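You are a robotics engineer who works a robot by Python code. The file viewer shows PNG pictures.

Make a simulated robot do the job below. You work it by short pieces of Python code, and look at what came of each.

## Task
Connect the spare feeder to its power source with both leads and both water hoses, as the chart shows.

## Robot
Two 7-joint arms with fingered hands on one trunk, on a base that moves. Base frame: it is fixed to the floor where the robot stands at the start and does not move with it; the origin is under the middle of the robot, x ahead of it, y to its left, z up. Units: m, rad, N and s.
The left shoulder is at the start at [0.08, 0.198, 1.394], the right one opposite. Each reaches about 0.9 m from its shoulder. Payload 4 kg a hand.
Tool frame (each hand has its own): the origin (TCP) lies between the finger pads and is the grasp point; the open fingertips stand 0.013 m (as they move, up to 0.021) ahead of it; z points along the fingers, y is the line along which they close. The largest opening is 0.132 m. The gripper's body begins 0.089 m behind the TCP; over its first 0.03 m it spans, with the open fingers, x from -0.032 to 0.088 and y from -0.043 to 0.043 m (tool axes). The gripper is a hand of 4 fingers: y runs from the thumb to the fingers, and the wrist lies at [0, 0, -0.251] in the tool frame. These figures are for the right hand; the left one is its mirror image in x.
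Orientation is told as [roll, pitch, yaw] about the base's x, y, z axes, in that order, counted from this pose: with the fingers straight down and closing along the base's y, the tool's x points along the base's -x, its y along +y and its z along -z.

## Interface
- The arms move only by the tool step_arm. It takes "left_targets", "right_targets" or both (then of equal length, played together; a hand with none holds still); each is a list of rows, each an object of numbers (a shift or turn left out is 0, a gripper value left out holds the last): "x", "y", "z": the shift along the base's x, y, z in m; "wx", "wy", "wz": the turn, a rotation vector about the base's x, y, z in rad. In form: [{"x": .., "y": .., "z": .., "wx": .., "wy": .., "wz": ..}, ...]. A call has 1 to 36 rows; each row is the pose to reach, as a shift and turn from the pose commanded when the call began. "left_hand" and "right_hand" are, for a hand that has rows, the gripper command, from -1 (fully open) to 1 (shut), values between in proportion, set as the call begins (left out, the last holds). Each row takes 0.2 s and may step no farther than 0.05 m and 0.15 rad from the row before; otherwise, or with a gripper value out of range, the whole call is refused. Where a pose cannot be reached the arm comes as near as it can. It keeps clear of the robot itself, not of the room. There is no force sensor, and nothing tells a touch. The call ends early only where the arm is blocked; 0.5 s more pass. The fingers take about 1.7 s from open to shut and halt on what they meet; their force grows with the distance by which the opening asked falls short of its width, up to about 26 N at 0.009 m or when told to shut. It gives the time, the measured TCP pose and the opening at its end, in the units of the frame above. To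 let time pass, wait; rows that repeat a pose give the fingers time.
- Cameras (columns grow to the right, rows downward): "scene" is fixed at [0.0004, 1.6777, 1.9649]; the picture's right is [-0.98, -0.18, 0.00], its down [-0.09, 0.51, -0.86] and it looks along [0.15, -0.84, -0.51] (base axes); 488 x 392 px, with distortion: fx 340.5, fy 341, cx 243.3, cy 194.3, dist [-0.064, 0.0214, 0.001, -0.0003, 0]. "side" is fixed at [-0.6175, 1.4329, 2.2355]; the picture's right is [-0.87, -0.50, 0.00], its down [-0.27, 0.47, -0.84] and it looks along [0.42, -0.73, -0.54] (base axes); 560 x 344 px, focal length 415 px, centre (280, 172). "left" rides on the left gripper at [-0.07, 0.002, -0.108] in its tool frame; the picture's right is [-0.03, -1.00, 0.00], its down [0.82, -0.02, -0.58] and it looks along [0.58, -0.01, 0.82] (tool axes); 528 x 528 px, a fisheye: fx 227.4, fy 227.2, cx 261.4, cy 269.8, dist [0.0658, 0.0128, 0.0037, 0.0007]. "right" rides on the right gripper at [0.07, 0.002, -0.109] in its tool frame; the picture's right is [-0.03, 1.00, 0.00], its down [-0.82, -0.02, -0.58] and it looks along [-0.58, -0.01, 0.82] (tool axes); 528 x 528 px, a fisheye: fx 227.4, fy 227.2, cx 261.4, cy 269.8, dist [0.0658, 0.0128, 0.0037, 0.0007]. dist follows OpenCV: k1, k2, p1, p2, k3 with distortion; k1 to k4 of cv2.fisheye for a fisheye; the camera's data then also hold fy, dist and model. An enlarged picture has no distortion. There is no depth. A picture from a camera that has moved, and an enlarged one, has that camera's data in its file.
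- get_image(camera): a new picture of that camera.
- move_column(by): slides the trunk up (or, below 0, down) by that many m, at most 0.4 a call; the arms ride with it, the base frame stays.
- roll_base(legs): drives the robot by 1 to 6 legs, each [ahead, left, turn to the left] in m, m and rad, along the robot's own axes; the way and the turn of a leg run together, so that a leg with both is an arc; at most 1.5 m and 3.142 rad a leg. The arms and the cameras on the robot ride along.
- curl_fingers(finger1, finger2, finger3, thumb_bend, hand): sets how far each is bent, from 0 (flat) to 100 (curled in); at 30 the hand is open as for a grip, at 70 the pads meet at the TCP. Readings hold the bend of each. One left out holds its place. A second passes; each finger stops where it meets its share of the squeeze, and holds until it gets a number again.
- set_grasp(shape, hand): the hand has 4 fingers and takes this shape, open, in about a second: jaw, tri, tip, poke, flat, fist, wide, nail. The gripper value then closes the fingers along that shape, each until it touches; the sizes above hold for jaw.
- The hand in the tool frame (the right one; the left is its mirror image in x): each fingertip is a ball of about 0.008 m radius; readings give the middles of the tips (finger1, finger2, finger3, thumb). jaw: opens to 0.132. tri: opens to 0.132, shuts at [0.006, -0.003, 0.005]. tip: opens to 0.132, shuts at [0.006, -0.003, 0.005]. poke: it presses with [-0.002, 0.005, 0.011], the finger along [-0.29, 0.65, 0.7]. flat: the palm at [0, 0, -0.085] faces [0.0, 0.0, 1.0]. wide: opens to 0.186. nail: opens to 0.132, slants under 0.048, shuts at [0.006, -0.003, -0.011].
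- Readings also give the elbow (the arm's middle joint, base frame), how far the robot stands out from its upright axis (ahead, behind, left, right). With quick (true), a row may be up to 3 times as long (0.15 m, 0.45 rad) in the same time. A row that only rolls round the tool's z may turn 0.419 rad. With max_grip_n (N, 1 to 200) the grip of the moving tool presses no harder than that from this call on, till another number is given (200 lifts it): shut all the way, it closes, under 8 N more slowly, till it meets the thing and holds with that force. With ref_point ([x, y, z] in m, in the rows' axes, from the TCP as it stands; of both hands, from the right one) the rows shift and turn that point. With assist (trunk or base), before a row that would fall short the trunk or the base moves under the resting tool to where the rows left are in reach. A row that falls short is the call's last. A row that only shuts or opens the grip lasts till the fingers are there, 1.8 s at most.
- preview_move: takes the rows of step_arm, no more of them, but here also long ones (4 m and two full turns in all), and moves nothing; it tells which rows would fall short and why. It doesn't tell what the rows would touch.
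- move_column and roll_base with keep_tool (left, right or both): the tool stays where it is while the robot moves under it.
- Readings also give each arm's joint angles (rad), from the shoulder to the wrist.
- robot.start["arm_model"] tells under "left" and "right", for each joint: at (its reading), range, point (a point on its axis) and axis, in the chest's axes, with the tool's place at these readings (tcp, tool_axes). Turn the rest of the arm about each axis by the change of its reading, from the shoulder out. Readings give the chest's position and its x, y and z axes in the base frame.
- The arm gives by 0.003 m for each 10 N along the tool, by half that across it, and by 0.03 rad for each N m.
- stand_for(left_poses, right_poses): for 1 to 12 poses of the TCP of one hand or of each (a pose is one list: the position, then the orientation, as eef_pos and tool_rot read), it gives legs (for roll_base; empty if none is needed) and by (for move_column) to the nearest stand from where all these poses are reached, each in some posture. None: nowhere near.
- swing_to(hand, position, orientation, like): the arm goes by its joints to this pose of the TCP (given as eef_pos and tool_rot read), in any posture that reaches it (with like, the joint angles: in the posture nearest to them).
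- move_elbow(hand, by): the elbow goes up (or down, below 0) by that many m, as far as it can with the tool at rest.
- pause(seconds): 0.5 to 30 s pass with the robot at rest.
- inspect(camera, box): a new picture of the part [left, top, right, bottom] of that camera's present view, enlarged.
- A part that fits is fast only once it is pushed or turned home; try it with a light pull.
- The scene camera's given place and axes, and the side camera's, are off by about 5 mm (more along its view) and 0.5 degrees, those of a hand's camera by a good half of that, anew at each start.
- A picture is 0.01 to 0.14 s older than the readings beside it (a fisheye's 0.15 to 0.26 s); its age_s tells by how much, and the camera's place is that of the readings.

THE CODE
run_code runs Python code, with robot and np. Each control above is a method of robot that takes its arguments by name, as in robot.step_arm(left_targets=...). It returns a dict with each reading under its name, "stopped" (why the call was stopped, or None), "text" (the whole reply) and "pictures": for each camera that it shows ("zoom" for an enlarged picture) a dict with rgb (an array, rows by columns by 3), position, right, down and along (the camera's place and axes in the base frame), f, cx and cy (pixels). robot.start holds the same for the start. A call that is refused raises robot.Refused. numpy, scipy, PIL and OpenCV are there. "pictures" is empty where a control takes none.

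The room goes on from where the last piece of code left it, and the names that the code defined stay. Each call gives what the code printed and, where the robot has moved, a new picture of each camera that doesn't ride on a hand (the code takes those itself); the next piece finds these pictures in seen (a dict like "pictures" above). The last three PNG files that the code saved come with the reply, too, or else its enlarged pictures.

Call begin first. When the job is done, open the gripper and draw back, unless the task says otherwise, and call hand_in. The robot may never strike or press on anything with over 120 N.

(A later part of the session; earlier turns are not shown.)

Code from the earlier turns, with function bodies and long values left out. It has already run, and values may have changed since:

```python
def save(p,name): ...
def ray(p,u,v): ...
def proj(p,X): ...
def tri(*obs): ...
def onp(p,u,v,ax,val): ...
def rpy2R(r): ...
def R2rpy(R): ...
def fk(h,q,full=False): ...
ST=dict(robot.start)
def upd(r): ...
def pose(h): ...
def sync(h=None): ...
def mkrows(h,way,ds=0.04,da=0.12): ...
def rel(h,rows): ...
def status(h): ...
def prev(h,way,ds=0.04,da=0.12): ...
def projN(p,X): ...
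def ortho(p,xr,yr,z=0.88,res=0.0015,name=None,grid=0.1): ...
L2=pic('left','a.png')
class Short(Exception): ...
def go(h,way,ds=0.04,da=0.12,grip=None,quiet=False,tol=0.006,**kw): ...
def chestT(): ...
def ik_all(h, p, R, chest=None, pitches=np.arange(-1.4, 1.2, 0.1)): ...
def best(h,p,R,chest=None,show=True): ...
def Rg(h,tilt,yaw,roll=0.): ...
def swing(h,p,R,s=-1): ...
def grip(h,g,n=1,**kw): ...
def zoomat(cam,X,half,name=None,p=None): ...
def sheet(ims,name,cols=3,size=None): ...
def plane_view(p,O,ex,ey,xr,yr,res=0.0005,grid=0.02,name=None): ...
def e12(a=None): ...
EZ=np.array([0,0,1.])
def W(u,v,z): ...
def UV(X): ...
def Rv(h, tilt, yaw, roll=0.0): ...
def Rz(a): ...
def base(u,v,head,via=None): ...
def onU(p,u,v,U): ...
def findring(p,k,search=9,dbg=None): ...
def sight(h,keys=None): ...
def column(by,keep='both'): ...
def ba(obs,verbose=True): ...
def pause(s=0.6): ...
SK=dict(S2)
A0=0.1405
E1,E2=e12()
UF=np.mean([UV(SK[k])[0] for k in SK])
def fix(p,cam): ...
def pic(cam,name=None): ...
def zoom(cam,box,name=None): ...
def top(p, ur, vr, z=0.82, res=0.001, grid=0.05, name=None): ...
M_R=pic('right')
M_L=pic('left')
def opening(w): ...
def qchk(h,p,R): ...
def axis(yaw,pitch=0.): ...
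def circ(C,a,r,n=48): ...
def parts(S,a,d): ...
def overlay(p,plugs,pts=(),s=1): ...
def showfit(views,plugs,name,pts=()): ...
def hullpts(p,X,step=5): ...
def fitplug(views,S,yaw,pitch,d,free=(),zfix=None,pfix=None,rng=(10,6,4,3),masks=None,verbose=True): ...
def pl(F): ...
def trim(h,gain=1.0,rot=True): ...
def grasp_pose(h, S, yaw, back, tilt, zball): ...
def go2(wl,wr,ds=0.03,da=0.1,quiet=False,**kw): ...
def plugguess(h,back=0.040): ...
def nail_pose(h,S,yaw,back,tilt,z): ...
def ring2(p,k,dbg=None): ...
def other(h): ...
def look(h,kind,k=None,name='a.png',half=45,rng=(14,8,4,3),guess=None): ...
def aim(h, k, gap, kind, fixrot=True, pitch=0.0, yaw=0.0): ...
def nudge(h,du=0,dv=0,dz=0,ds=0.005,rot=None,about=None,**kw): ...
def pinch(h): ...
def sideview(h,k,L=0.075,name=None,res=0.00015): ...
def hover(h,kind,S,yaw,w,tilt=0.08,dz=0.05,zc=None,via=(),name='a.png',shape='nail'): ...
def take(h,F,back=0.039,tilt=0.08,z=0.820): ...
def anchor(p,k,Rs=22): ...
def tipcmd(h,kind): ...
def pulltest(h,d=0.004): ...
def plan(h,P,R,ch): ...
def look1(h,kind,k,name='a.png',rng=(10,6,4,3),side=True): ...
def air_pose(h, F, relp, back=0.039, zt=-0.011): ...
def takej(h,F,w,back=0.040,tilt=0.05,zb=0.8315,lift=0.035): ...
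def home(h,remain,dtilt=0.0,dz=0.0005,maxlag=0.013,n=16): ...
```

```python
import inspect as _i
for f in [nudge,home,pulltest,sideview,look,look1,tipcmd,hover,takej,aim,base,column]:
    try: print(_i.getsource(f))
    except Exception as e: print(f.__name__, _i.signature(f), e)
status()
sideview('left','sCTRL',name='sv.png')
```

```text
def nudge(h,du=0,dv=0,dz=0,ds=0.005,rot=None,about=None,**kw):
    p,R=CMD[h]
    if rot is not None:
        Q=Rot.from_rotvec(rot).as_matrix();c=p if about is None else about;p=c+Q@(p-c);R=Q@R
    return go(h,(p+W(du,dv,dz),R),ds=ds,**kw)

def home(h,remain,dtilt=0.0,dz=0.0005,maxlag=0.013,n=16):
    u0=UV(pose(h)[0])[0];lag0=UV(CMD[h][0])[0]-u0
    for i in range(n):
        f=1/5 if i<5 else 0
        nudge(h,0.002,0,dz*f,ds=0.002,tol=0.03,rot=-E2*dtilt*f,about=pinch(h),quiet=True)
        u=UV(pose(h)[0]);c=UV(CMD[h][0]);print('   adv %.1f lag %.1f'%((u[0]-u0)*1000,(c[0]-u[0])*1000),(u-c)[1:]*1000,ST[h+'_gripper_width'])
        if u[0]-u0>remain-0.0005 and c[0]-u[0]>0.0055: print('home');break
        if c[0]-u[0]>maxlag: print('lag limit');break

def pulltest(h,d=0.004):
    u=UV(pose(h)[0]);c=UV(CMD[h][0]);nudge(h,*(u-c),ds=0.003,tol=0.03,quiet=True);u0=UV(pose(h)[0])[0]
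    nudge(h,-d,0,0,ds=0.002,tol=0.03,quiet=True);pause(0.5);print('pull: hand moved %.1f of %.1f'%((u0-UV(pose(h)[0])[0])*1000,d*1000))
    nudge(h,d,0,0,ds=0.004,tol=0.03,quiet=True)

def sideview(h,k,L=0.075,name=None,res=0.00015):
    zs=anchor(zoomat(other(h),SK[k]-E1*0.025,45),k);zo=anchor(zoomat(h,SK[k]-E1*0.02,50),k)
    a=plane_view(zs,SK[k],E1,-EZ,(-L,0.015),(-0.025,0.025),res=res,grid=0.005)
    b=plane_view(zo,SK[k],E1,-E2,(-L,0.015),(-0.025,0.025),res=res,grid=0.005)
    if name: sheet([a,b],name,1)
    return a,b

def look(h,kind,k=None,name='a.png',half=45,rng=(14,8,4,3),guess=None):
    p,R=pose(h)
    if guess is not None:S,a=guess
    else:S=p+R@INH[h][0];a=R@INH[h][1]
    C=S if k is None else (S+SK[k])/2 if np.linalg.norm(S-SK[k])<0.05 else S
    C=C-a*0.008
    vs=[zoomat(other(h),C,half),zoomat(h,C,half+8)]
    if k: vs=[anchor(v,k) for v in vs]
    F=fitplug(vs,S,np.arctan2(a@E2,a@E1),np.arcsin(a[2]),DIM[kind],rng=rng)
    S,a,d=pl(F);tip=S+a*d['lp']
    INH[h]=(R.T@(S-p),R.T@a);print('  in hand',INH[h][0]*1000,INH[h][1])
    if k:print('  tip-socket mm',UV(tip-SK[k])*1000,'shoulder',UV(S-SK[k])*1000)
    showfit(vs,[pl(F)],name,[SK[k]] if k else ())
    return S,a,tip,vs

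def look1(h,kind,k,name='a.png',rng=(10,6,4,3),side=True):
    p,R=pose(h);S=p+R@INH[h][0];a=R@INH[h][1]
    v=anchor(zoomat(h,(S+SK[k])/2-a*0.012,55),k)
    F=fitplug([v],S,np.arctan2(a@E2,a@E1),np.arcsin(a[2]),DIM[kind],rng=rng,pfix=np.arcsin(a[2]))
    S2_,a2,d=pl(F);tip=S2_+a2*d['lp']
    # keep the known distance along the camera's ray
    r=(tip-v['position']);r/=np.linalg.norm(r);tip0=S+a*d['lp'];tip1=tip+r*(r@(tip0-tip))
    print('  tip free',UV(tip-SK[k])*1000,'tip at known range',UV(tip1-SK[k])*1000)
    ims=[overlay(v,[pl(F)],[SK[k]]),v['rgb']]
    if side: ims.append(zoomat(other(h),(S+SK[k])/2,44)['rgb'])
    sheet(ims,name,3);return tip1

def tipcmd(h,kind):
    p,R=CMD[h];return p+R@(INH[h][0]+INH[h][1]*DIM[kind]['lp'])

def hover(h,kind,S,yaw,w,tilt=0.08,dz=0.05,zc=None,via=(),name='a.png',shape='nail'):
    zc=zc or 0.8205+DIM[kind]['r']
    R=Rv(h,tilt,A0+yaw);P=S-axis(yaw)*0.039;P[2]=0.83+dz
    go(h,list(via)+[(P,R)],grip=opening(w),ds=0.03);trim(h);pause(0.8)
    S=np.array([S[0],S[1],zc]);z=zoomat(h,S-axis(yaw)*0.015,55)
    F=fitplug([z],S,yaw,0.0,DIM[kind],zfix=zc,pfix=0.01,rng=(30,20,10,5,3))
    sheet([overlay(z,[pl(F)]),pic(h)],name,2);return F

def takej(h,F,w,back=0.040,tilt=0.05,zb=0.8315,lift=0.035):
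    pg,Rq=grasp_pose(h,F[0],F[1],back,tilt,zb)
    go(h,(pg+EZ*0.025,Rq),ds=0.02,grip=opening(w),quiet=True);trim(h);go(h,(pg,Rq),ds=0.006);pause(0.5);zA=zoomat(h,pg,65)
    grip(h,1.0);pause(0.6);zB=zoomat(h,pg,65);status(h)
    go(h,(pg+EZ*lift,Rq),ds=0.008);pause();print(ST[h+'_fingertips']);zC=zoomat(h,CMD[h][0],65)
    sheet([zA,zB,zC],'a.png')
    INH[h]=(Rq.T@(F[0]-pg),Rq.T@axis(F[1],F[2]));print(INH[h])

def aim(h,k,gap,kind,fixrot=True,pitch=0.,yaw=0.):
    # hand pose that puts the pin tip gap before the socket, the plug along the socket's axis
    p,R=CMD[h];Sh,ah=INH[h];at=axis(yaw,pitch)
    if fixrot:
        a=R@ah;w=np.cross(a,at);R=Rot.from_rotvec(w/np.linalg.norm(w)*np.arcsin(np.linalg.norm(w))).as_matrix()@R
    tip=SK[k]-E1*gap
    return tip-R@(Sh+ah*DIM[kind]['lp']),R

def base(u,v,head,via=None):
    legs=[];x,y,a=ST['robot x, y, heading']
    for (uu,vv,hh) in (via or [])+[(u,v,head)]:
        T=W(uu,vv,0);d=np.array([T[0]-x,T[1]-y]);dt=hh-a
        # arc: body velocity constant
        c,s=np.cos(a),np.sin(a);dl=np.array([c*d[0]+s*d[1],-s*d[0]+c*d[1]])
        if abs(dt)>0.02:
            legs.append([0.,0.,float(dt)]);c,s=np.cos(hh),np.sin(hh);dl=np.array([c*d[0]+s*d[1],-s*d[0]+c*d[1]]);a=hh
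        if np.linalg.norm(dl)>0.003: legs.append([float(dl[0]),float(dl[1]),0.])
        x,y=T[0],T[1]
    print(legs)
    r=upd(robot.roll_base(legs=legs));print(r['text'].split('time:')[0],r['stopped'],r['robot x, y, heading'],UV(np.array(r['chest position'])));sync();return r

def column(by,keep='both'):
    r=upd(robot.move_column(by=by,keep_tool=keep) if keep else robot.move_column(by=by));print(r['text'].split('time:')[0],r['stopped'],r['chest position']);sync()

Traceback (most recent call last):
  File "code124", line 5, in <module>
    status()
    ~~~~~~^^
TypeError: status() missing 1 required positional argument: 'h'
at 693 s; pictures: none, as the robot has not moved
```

```python
status('left');status('right')
nudge('left',0.001,-0.001,-0.0012);pause(0.9)
r=look('left','grey','sCTRL')
_=sideview('left','sCTRL',name='sv.png')
```

```text
left t 692.8 p [ 0.9466 -0.1889  0.9541] rpy [-0.001 -0.003 -2.977] err [-0.2473  0.405  -0.1826] rot [-0.0004 -0.0051 -0.0008] w 0.0034 q [-0.204  0.562  0.93   0.279  0.785 -2.215 -0.557]
right t 692.8 p [ 0.944  -0.3479  0.9992] rpy [ 0.001 -0.702  1.663] err [ 1.2026 -1.5144 -0.8   ] rot [0.0019 0.0009 0.0031] w 0.0848 q [ 0.075  0.349  0.799  0.82   1.665 -2.412 -1.977]
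left t 693.4 p [ 0.9473 -0.19    0.9533] rpy [-0.001 -0.003 -2.977] err [-0.6775  0.1551  0.2174] rot [-0.0004 -0.0051 -0.0008] w 0.0034 q [-0.208  0.569  0.92   0.279  0.78  -2.208 -0.559]
  ring n 112 shift [ 1.639  -0.4415  0.167 ]
  ring n 64 shift [-0.0324  0.7779  0.021 ]
S [ 0.9522 -0.3199  0.949 ] yaw -0.009 pitch 0.094 {} n 240 med 0.65
  in hand [41.0228 -0.0189  4.1696] [ 0.9947  0.0331 -0.0972]
  tip-socket mm [-1.3324 -0.5889 -0.0533] shoulder [-11.2876  -0.4968  -0.9953]
  ring n 114 shift [ 1.7088 -0.4751  0.125 ]
  ring n 66 shift [-0.0637  0.6708 -0.0192]
at 694 s; pictures: scene, side, a.png, sv.png
```

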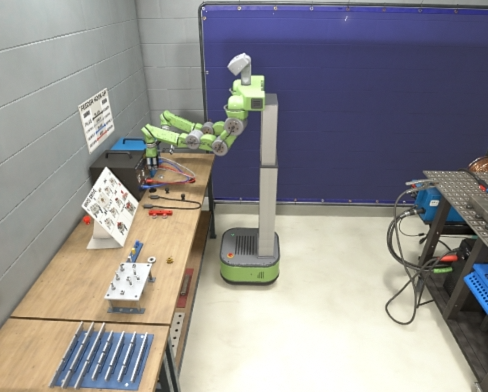

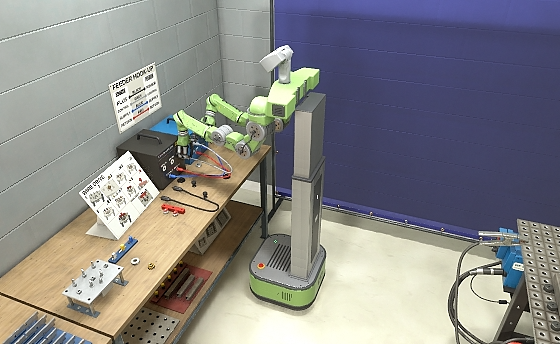

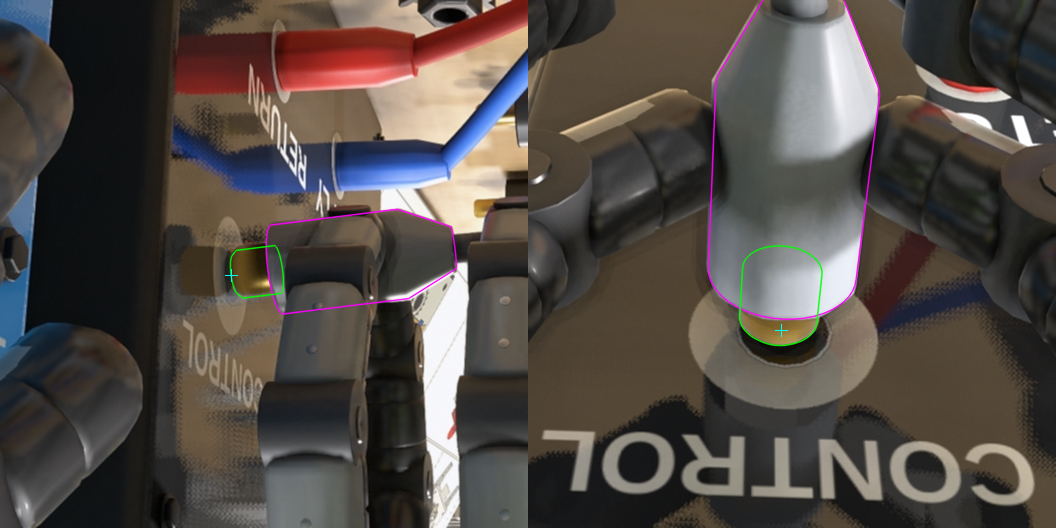

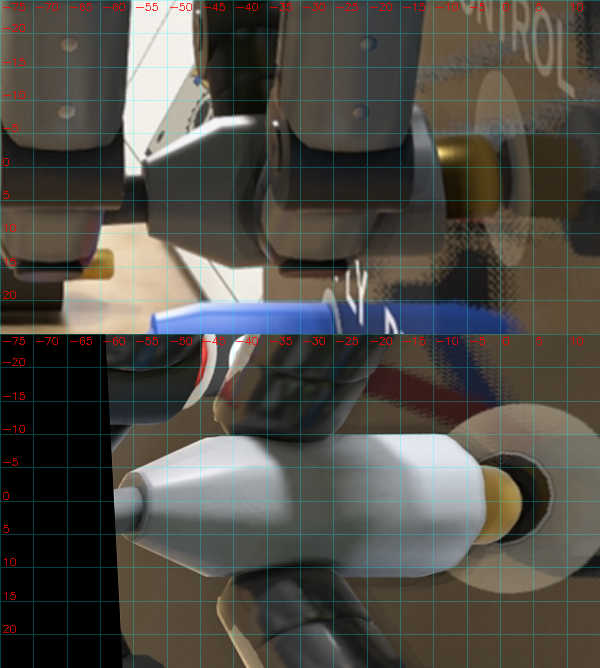

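```python
u0=UV(pose('left')[0])[0]
nudge('left',0.005,0.0004,0.0003,ds=0.002,tol=0.03);pause(0.9)
adv=UV(pose('left')[0])[0]-u0;print('adv',adv*1000)
_=sideview('left','sCTRL',name='sv.png')
```

```text
left t 695.2 p [ 0.9514 -0.1886  0.9539] rpy [-0.001 -0.003 -2.977] err [-1.4722  0.4589  0.5174] rot [-0.0004 -0.0051 -0.0008] w 0.0034 q [-0.204  0.599  0.887  0.274  0.773 -2.196 -0.567]
adv 4.56670015164562
  ring n 103 shift [ 1.596  -0.46    0.0718]
  ring n 68 shift [0.2814 0.6937 0.3338]
at 696 s; pictures: scene, side, sv.png
```

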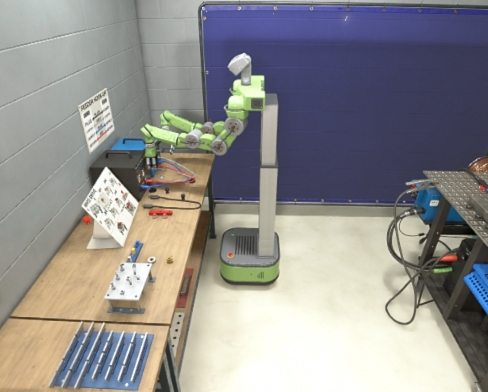

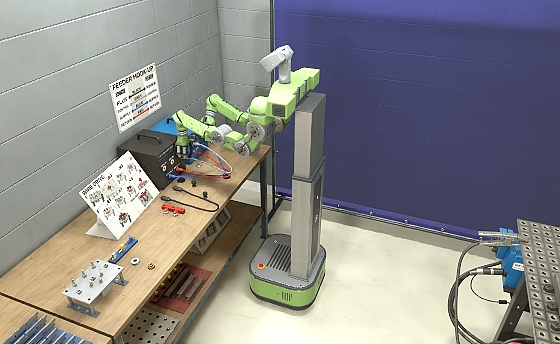

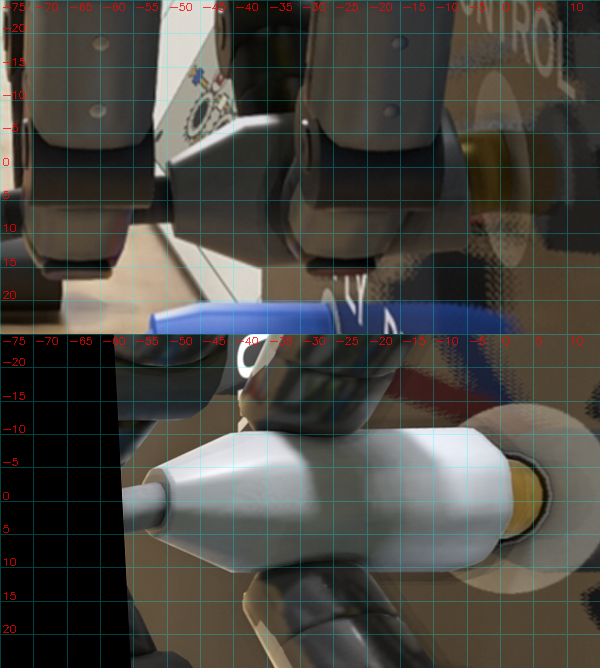

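```python
home('left',0.0113-adv,dtilt=0,dz=0.0018);pause(0.9)
_=sideview('left','sCTRL',name='sv.png')
r=look('left','grey','sCTRL',guess=(SK['sCTRL']-E1*0.001,axis(0,0.03)))
```

```text
adv 1.9 lag 1.3 [ 0.2674 -0.0426] 0.0034
   adv 2.5 lag 2.6 [-0.6367 -0.6026] 0.0034
   adv 3.1 lag 4.1 [-0.4097  0.2374] 0.0034
   adv 4.1 lag 5.1 [ 0.6524 -0.3226] 0.0034
   adv 7.7 lag 3.5 [0.3463 0.8174] 0.0034
   adv 8.2 lag 4.9 [-0.3318 -0.2826] 0.0034
   adv 8.5 lag 6.7 [-0.5718 -0.2826] 0.0034
home
  ring n 55 shift [ 0.2608 -0.5483 -1.5023]
  ring n 63 shift [ 0.1835 -0.2154  0.1524]
  ring n 58 shift [ 0.2213 -0.5295 -1.4799]
  ring n 65 shift [ 0.1335 -0.205   0.1078]
S [ 0.9636 -0.3189  0.9503] yaw -0.004 pitch 0.046 {} n 213 med 0.67
  in hand [39.3813 -1.3199  4.0628] [ 0.9978  0.0288 -0.0597]
  tip-socket mm [10.0609  0.4426  0.7456] shoulder [0.0713 0.4832 0.2903]
at 702 s; pictures: scene, side, sv.png, a.png
```

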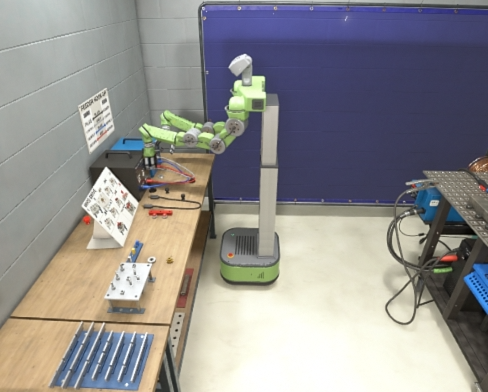

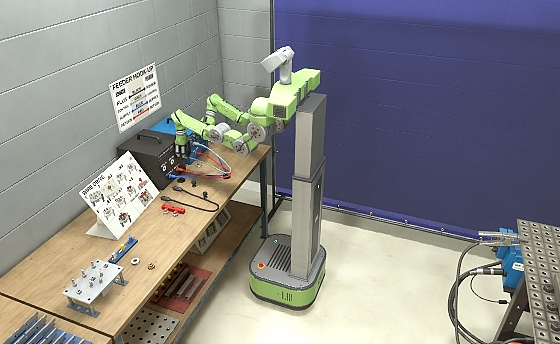

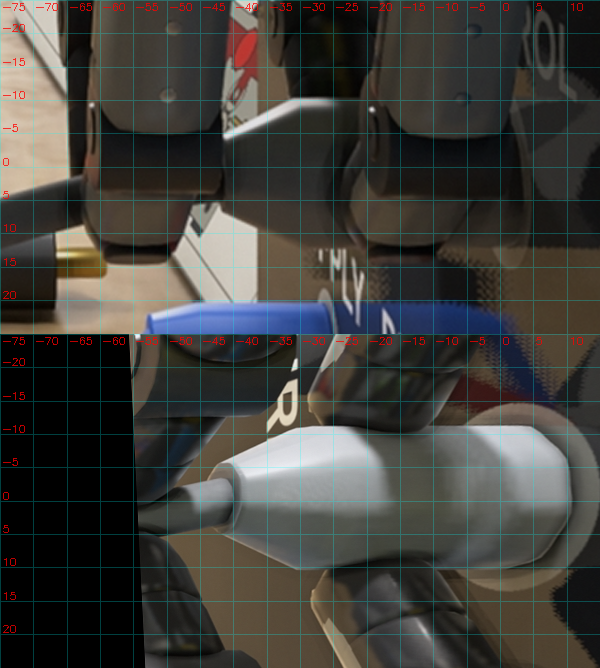

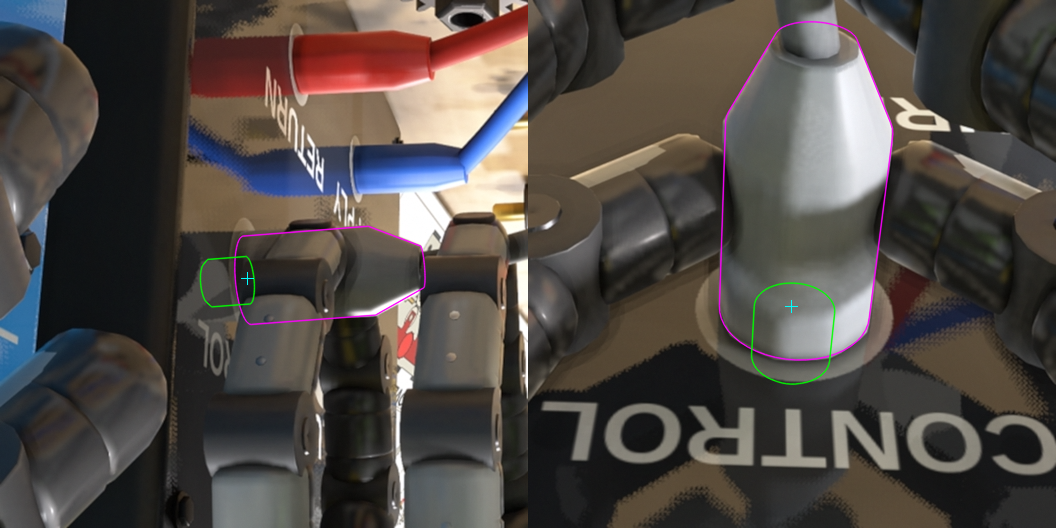

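```python
pulltest('left',0.003)
grip('left',opening(0.04),n=2)
nudge('left',-0.012,0,0.05,ds=0.01);pause(0.9)
_=sideview('left','sCTRL',name='sv.png')
sheet([pic('left'),pic('right')],'b.png',2)
```

```text
pull: hand moved 0.9 of 3.0
left grip 0.3939393939393939 w 0.0404 bend [58.0, 58.0, 57.0, 58.0] tips [[-0.0184, 0.0275, 0.0048], [0.0177, 0.0278, 0.0053], [0.0183, -0.0285, 0.0048], [-0.0177, -0.0282, 0.0052]]
left t 707.1 p [ 0.9485 -0.1918  1.0063] rpy [-0.001 -0.009 -2.98 ] err [ 0.1818 -1.5195  1.4   ] rot [-0.0014  0.0008 -0.0038] w 0.0405 q [-0.208  0.646  0.986  0.236  0.901 -2.389 -0.438]
  ring n 88 shift [ 1.0934 -0.6033 -0.9002]
  ring n 87 shift [-0.549  -0.9997 -0.4418]
at 708 s; pictures: scene, side, sv.png, b.png
```

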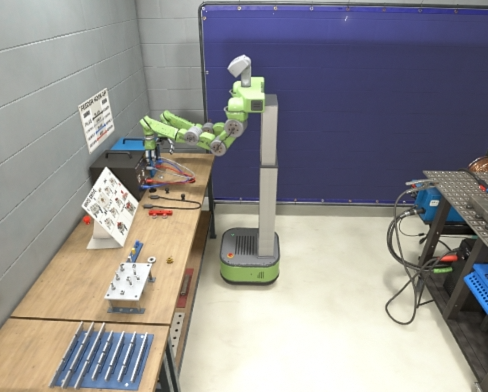

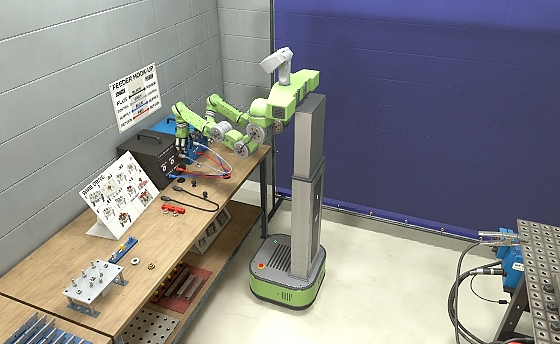

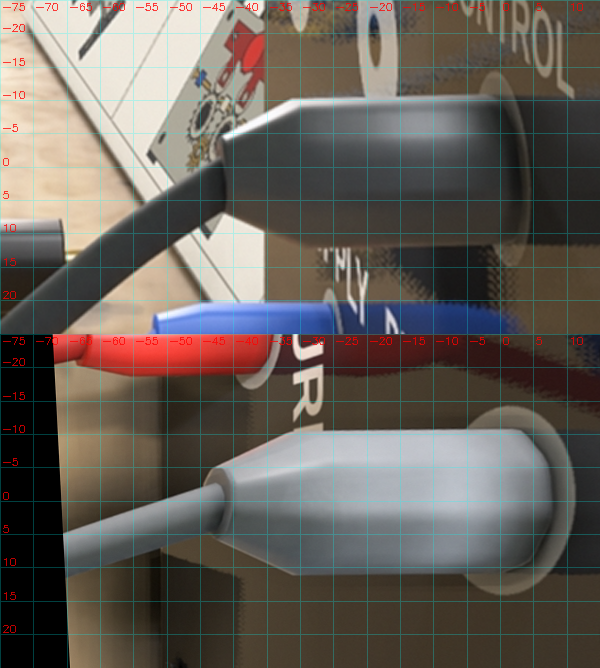

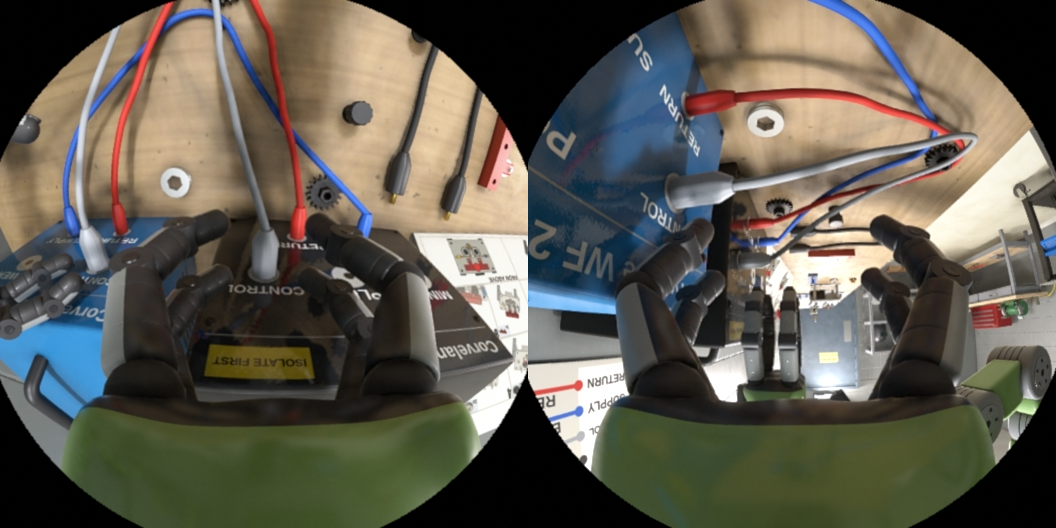

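```python
wl=[(W(0.88,-0.30,1.06),Rv('left',0.15,A0)),(W(0.84,-0.28,1.07),Rv('left',0.25,A0))]
wr=[(W(0.86,-0.50,1.07),Rv('right',0.5,A0+1.0)),(W(0.84,-0.52,1.07),Rv('right',0.25,A0))]
go2(wl,wr)
print(ST['chest position'])
```

```text
left t 712.0 p [ 0.8708 -0.1594  1.0708] rpy [ 0.002  0.246 -3.005] err [-0.1334  0.2088  0.8   ] rot [-0.0025  0.0037 -0.0044] w 0.0405 q [-0.173 -0.017  1.609  0.639  1.04  -2.623 -0.34 ]
right t 712.0 p [ 0.903  -0.3978  1.0692] rpy [-0.001 -0.251  0.144] err [-1.5426 -0.5561 -0.8   ] rot [-0.0008 -0.0011  0.0033] w 0.0848 q [-0.185 -0.014  1.585  0.667  1.04  -2.632 -0.325]
[0.3298, -0.3597, 1.2864]
at 712 s; pictures: scene, side
```

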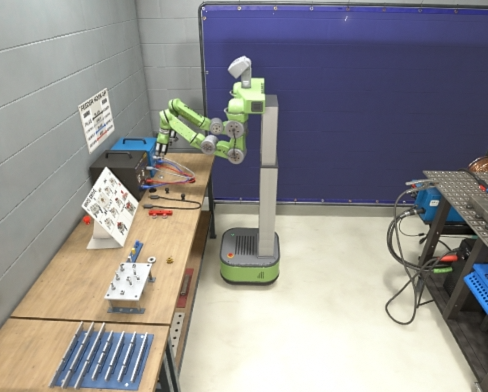

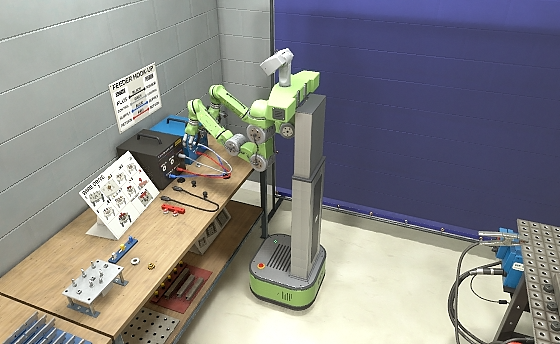

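```python
base(0.27,-0.10,A0);pause(0.9)
pL=pic('left');pR=pic('right')
a=top(pL,(0.55,1.0),(-0.35,0.15),z=0.83,res=0.0008);b=top(pR,(0.55,1.0),(-0.35,0.15),z=0.83,res=0.0008)
sheet([a,b],'a.png',2)
```

```text
[[-0.0033131743872911873, 0.3036749999600028, 0.0]]
 None [0.2772, -0.0558, 0.14] [ 0.2736 -0.0941  1.2853]
at 716 s; pictures: scene, side, a.png
```

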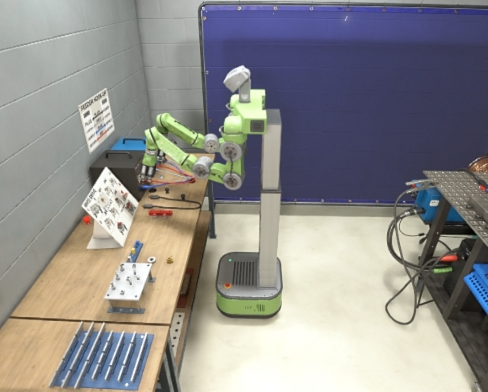

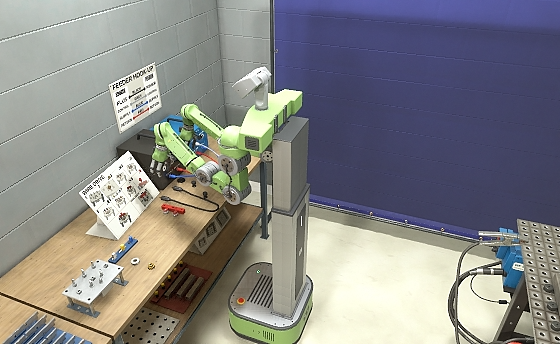

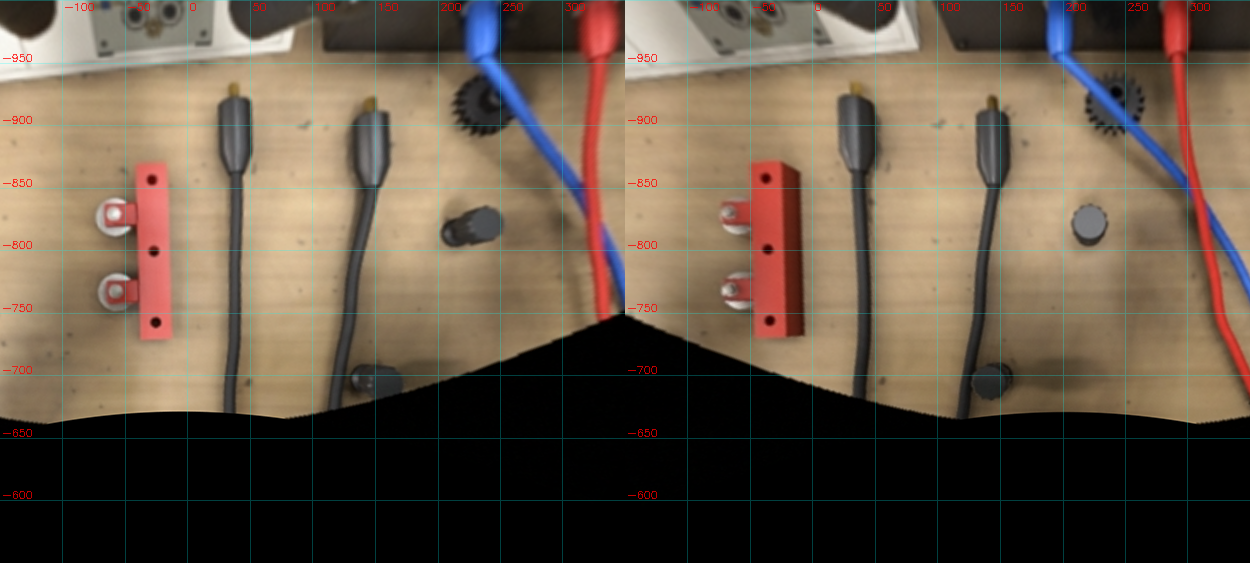

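```python
grip('left',opening(0.036),n=3);pause(0.8)
p,R=pose('left');pL=pic('left')
a=plane_view(pL,p-R[:,0]*0.018,R[:,1],R[:,2],(-0.08,0.08),(-0.08,0.025),res=0.0002,grid=0.01,name='a.png')
```

```text
left grip 0.4545454545454546 w 0.0358 bend [59.0, 59.0, 59.0, 59.0] tips [[-0.0181, 0.0267, 0.0067], [0.018, 0.0256, 0.0048], [0.0178, -0.0259, 0.006], [-0.019, -0.0258, 0.0046]]
at 718 s; pictures: scene, side, a.png
```

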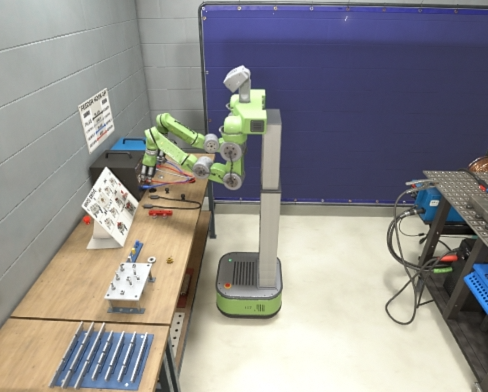

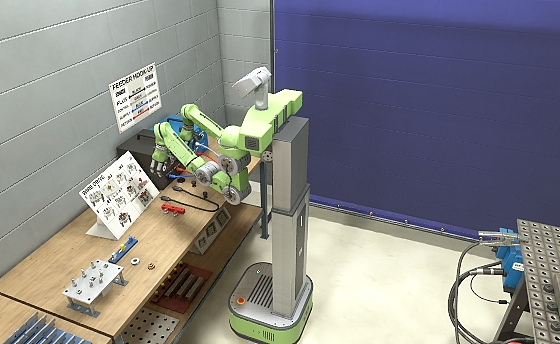

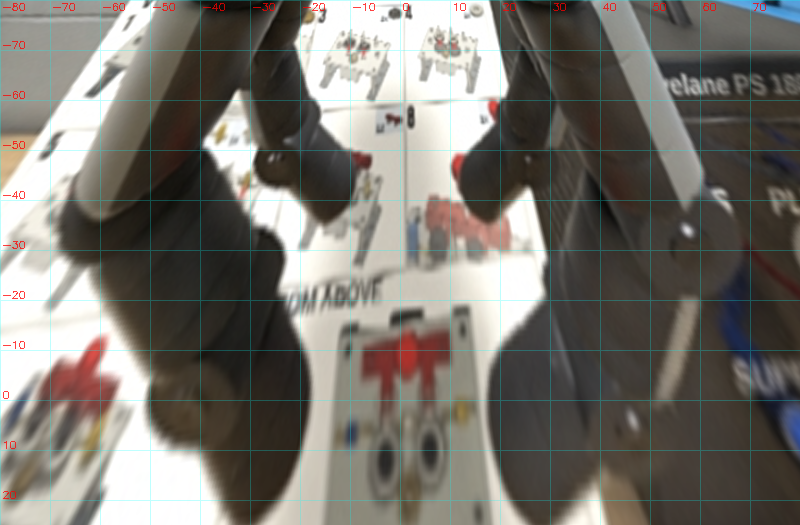

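```python
go('right',(W(0.82,-0.30,1.05),Rv('right',0.25,A0)),quiet=True)
FL=hover('left','black',W(0.918,-0.037,0.8335),0.0,0.038,tilt=0.12,dz=0.05,zc=0.8335,via=[(W(0.86,-0.03,0.98),Rv('left',0.12,A0))])
print(UV(FL[0]),FL[1:])
```

```text
left t 720.8 p [0.8763 0.0852 0.8799] rpy [-0.001  0.118 -3.004] err [ 0.7802 -1.2582 -0.1   ] rot [ 0.0007  0.0021 -0.0028] w 0.0379 q [-0.274  0.248  0.944  0.614  0.679 -2.089 -0.595]
left t 721.4 p [0.8744 0.0863 0.878 ] rpy [-0.001  0.12  -3.004] err [-1.1198 -0.1582 -2.    ] rot [ 0.001   0.0001 -0.0028] w 0.0379 q [-0.272  0.236  0.951  0.623  0.679 -2.089 -0.597]
S [ 0.9148 -0.0374  0.8335] yaw 0.025 pitch 0.004 {} n 181 med 0.97
[ 0.9148 -0.0374  0.8335] (np.float64(0.02472807524849499), np.float64(0.004325836012074511), {'r': 0.013, 'l1': 0.039, 'l': 0.055, 'r2': 0.007, 'rp': 0.0043, 'lp': 0.016})
at 722 s; pictures: scene, side, a.png
```

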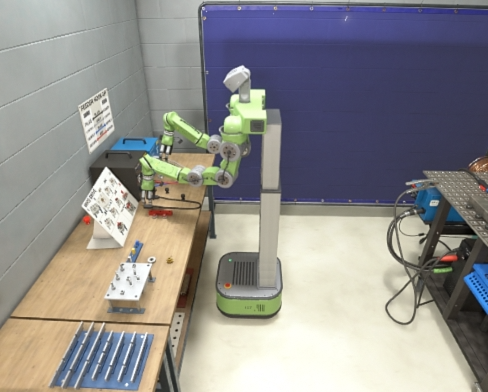

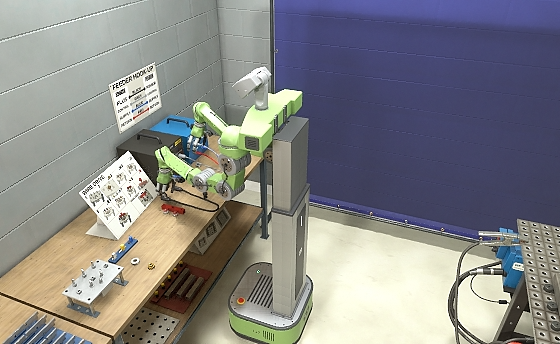

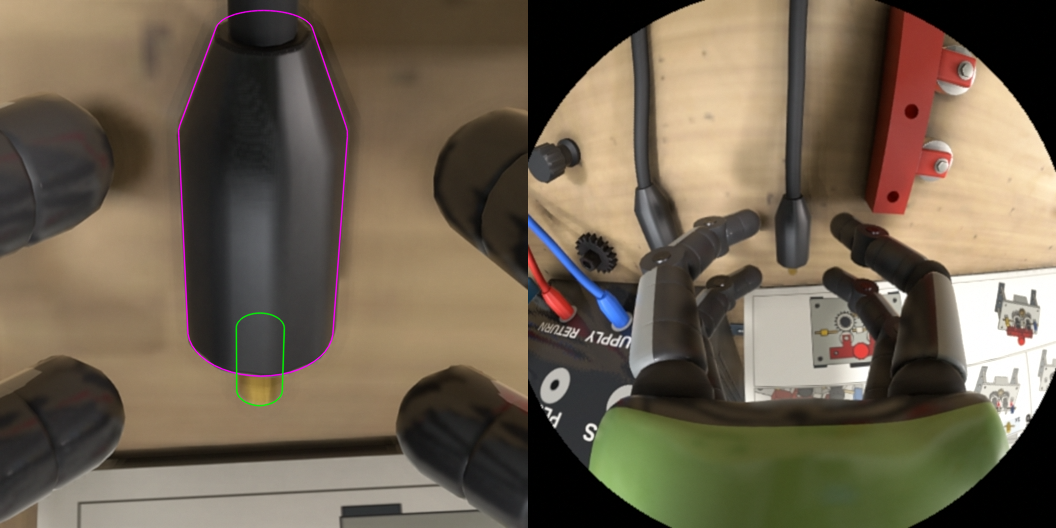

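```python
takej('left',FL,0.038,back=0.037,tilt=0.12,zb=0.8328,lift=0.035)
pR=pic('right');top(pR,(0.55,1.0),(-0.35,0.15),z=0.83,res=0.0008,name='b.png');None
```

```text
left t 723.6 p [0.8752 0.0854 0.8616] rpy [ 0.002  0.122 -2.977] err [ 1.3105  0.5121 -1.164 ] rot [-0.0016 -0.0023 -0.0009] w 0.0379 q [-0.274  0.234  0.915  0.627  0.646 -2.032 -0.599]
left t 725.1 p [0.874  0.0854 0.8366] rpy [ 0.002  0.122 -2.977] err [ 0.1105  0.5121 -1.164 ] rot [-0.0016 -0.0023 -0.0009] w 0.0379 q [-0.274  0.241  0.855  0.627  0.606 -1.957 -0.637]
left grip 1.0 w 0.0245 bend [62.0, 62.0, 63.0, 63.0] tips [[-0.0179, 0.021, 0.005], [0.0181, 0.0215, 0.005], [0.0182, -0.02, 0.0046], [-0.0177, -0.0185, 0.0048]]
left t 726.9 p [0.8725 0.0859 0.8387] rpy [ 0.001  0.121 -2.979] err [-1.3895  1.0121  0.936 ] rot [-0.0008 -0.0011 -0.0028] w 0.014 q [-0.276  0.239  0.857  0.627  0.606 -1.958 -0.635]
left t 728.5 p [0.8745 0.0857 0.8708] rpy [ 0.002  0.122 -2.977] err [ 0.6105  0.8121 -1.964 ] rot [-0.0016 -0.0023 -0.0009] w 0.0135 q [-0.276  0.229  0.946  0.62   0.66  -2.059 -0.583]
[[-0.0168, 0.0127, 0.004], [0.0182, 0.0191, 0.0043], [0.0179, -0.0168, 0.004], [-0.0174, -0.0088, 0.0047]]
(array([0.0368, 0.    , 0.0088]), array([ 0.9933, -0.    ,  0.1154]))
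at 729 s; pictures: scene, side, a.png, b.png
```

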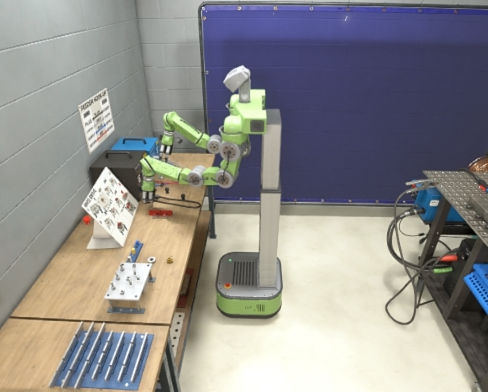

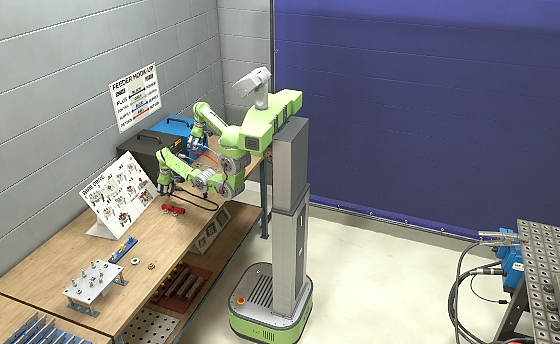

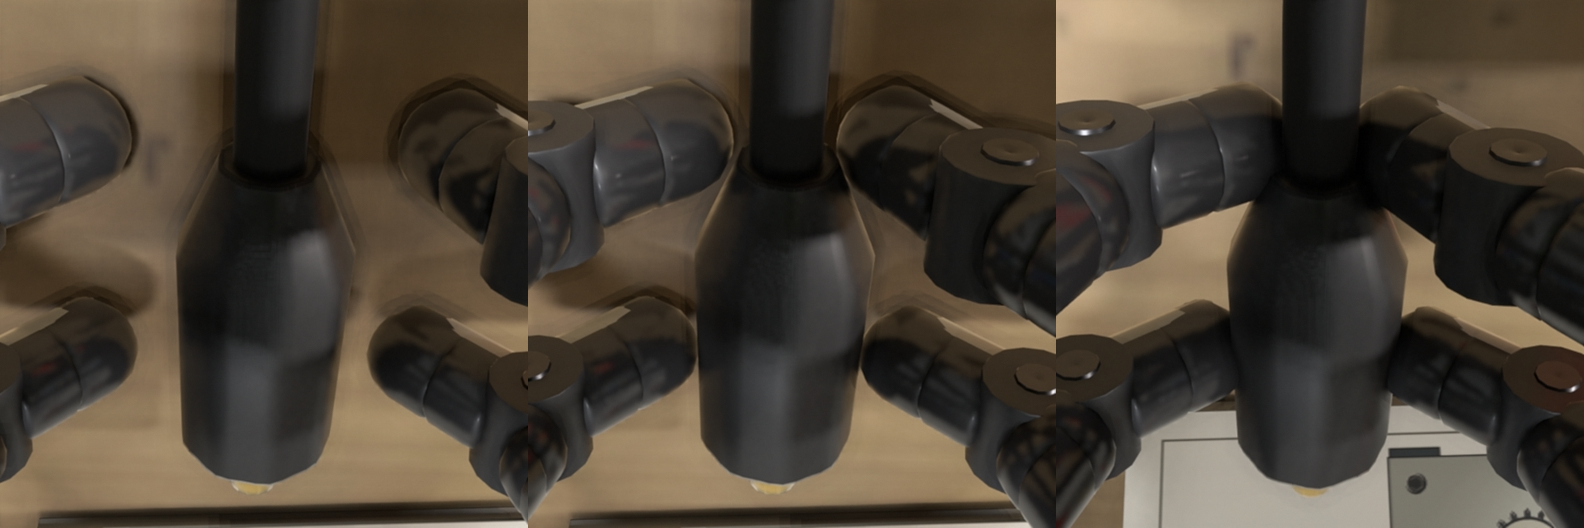

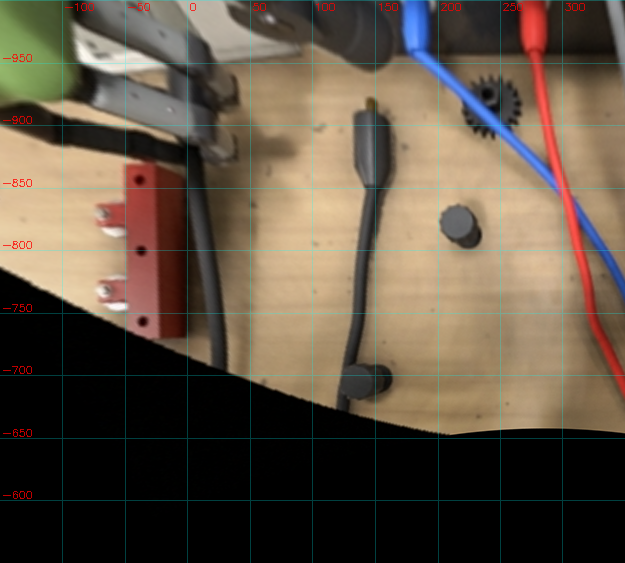

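```python
go('left',[(W(0.872,-0.035,0.905),Rv('left',0.22,A0+0.025)),(W(0.865,0.035,0.915),Rv('left',0.25,A0+0.14))],ds=0.012,da=0.04)
go('right',(W(0.80,-0.20,1.0),Rv('right',0.1,A0)));pause(0.9)
pR=pic('right');pL=pic('left')
sheet([top(pR,(0.55,1.0),(-0.35,0.15),z=0.83,res=0.0008),top(pL,(0.55,1.0),(-0.35,0.15),z=0.83,res=0.0008)],'b.png',2)
```

```text
left t 731.5 p [0.8513 0.1553 0.915 ] rpy [-0.001  0.251 -2.864] err [-0.275  -0.4882  0.    ] rot [ 0.0012 -0.0007 -0.0027] w 0.0136 q [-0.166 -0.044  1.169  0.829  0.654 -2.121 -0.559]
right t 733.0 p [ 0.8203 -0.0887  1.0009] rpy [-0.001 -0.104  0.137] err [ 0.1755 -2.7013  0.9   ] rot [-0.0004 -0.0041 -0.0036] w 0.0848 q [-0.213 -0.148  1.609  0.613  1.03  -2.59  -0.307]
at 734 s; pictures: scene, side, b.png
```

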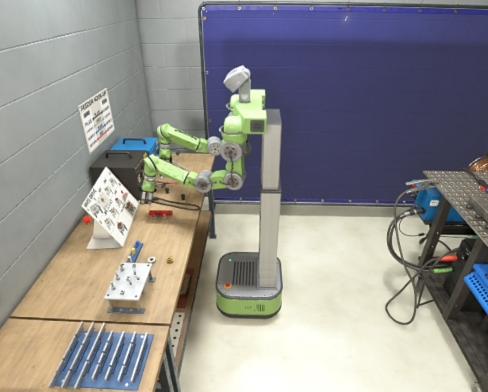

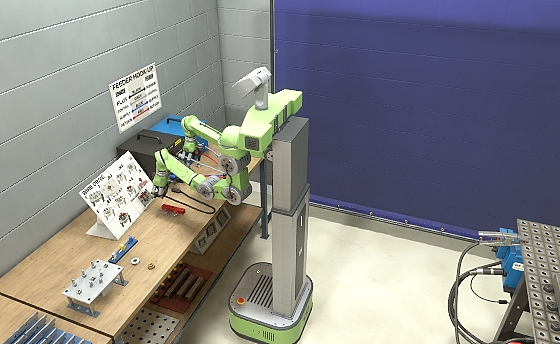

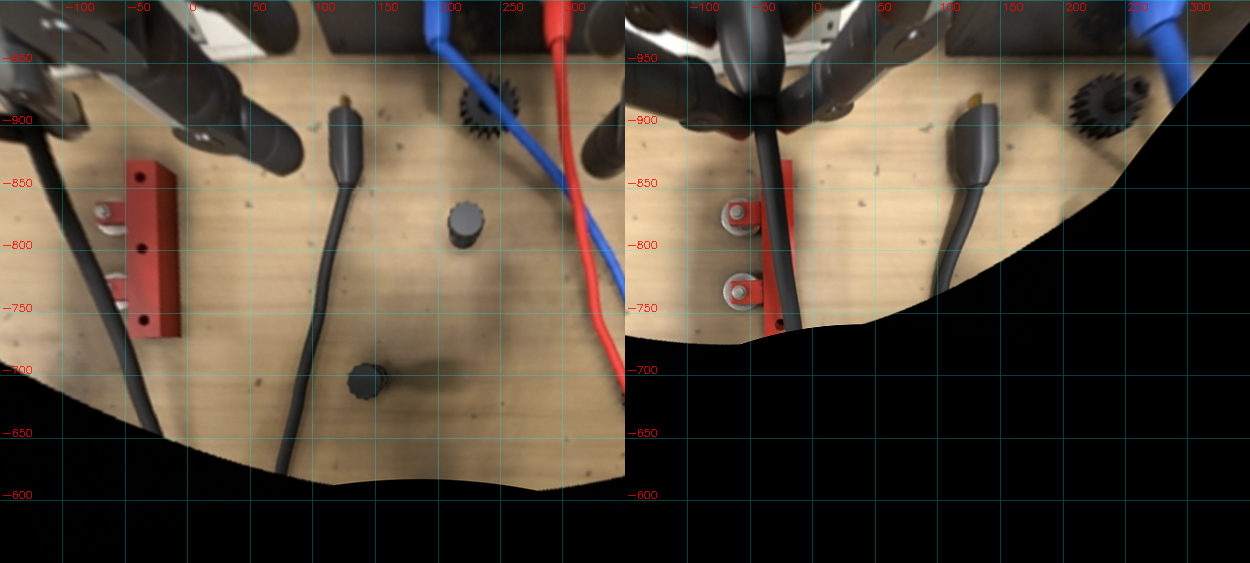

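```python
nudge('left',0,0.012,0,ds=0.006,quiet=True)
FR=hover('right','black',W(0.908,-0.124,0.8335),0.0,0.040,tilt=0.12,dz=0.05,zc=0.8335,via=[(W(0.86,-0.13,0.97),Rv('right',0.12,A0))])
print(UV(FR[0]),FR[1:])
```

```text
right t 736.9 p [ 0.8799 -0.0007  0.8797] rpy [-0.002 -0.116  0.139] err [ 2.0983  0.3849 -0.3   ] rot [-0.0025  0.0037 -0.0017] w 0.0394 q [-0.333  0.25   0.969  0.583  0.668 -2.084 -0.534]
right t 737.5 p [ 0.8765 -0.0028  0.88  ] rpy [ 0.    -0.126  0.14 ] err [-1.3017 -1.7151  0.    ] rot [ 0.0008 -0.0059 -0.0005] w 0.0396 q [-0.333  0.223  0.981  0.6    0.663 -2.08  -0.536]
S [ 0.902  -0.1195  0.8335] yaw 0.024 pitch 0.007 {} n 164 med 0.67
[ 0.902  -0.1195  0.8335] (np.float64(0.023791293525564375), np.float64(0.007308586281270203), {'r': 0.013, 'l1': 0.039, 'l': 0.055, 'r2': 0.007, 'rp': 0.0043, 'lp': 0.016})
at 738 s; pictures: scene, side, a.png
```

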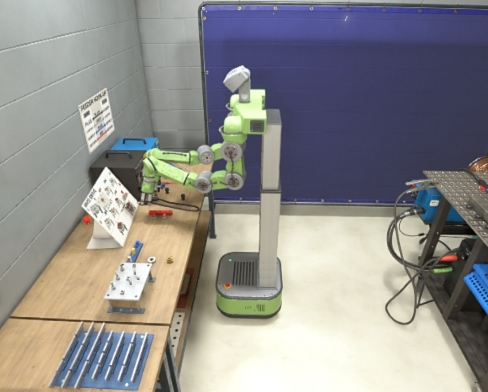

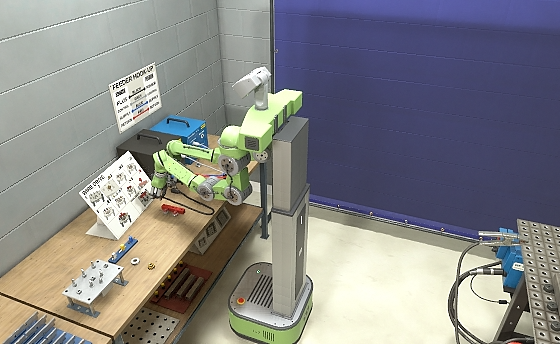

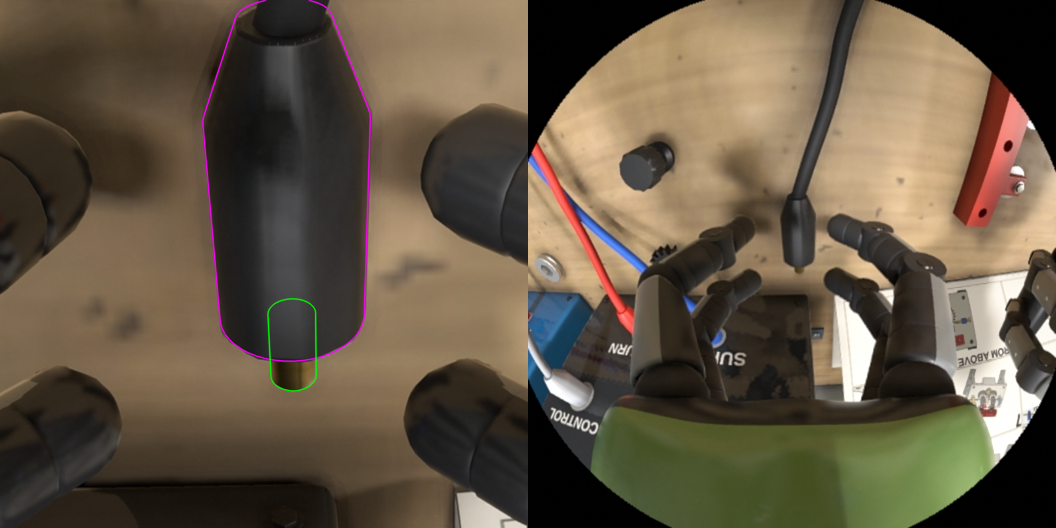

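```python
takej('right',FR,0.040,back=0.036,tilt=0.12,zb=0.8328,lift=0.035)
```

```text
right t 739.4 p [0.8734 0.003  0.8638] rpy [ 0.008 -0.12   0.168] err [-0.3833  1.0323  1.036 ] rot [0.0078 0.0013 0.0047] w 0.0396 q [-0.339  0.218  0.948  0.611  0.649 -2.033 -0.583]
right t 740.9 p [0.8722 0.0024 0.8388] rpy [ 0.008 -0.12   0.168] err [-1.5833  0.4323  1.036 ] rot [0.0078 0.0013 0.0047] w 0.0396 q [-0.34   0.22   0.89   0.614  0.609 -1.958 -0.621]
right grip 1.0 w 0.0109 bend [68.0, 64.0, 65.0, 68.0] tips [[0.0185, 0.0121, 0.0046], [-0.0174, 0.0178, 0.0052], [-0.0179, -0.0174, 0.0058], [0.0189, -0.0105, 0.0054]]
right t 743.9 p [0.8724 0.0037 0.8371] rpy [ 0.008 -0.12   0.166] err [-1.3833  1.7323 -0.664 ] rot [0.0078 0.0013 0.0027] w 0.0108 q [-0.34   0.218  0.888  0.614  0.607 -1.955 -0.621]
right t 745.5 p [0.8741 0.0022 0.8732] rpy [ 0.008 -0.12   0.166] err [0.3167 0.2323 0.436 ] rot [0.0078 0.0013 0.0027] w 0.0108 q [-0.339  0.215  0.977  0.602  0.663 -2.059 -0.569]
[[0.0185, 0.0121, 0.0046], [-0.0174, 0.0178, 0.0052], [-0.0179, -0.0174, 0.0058], [0.0189, -0.0105, 0.0054]]
(array([-0.0358,  0.    ,  0.0086]), array([-0.9937,  0.    ,  0.1125]))
at 746 s; pictures: scene, side, a.png
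```

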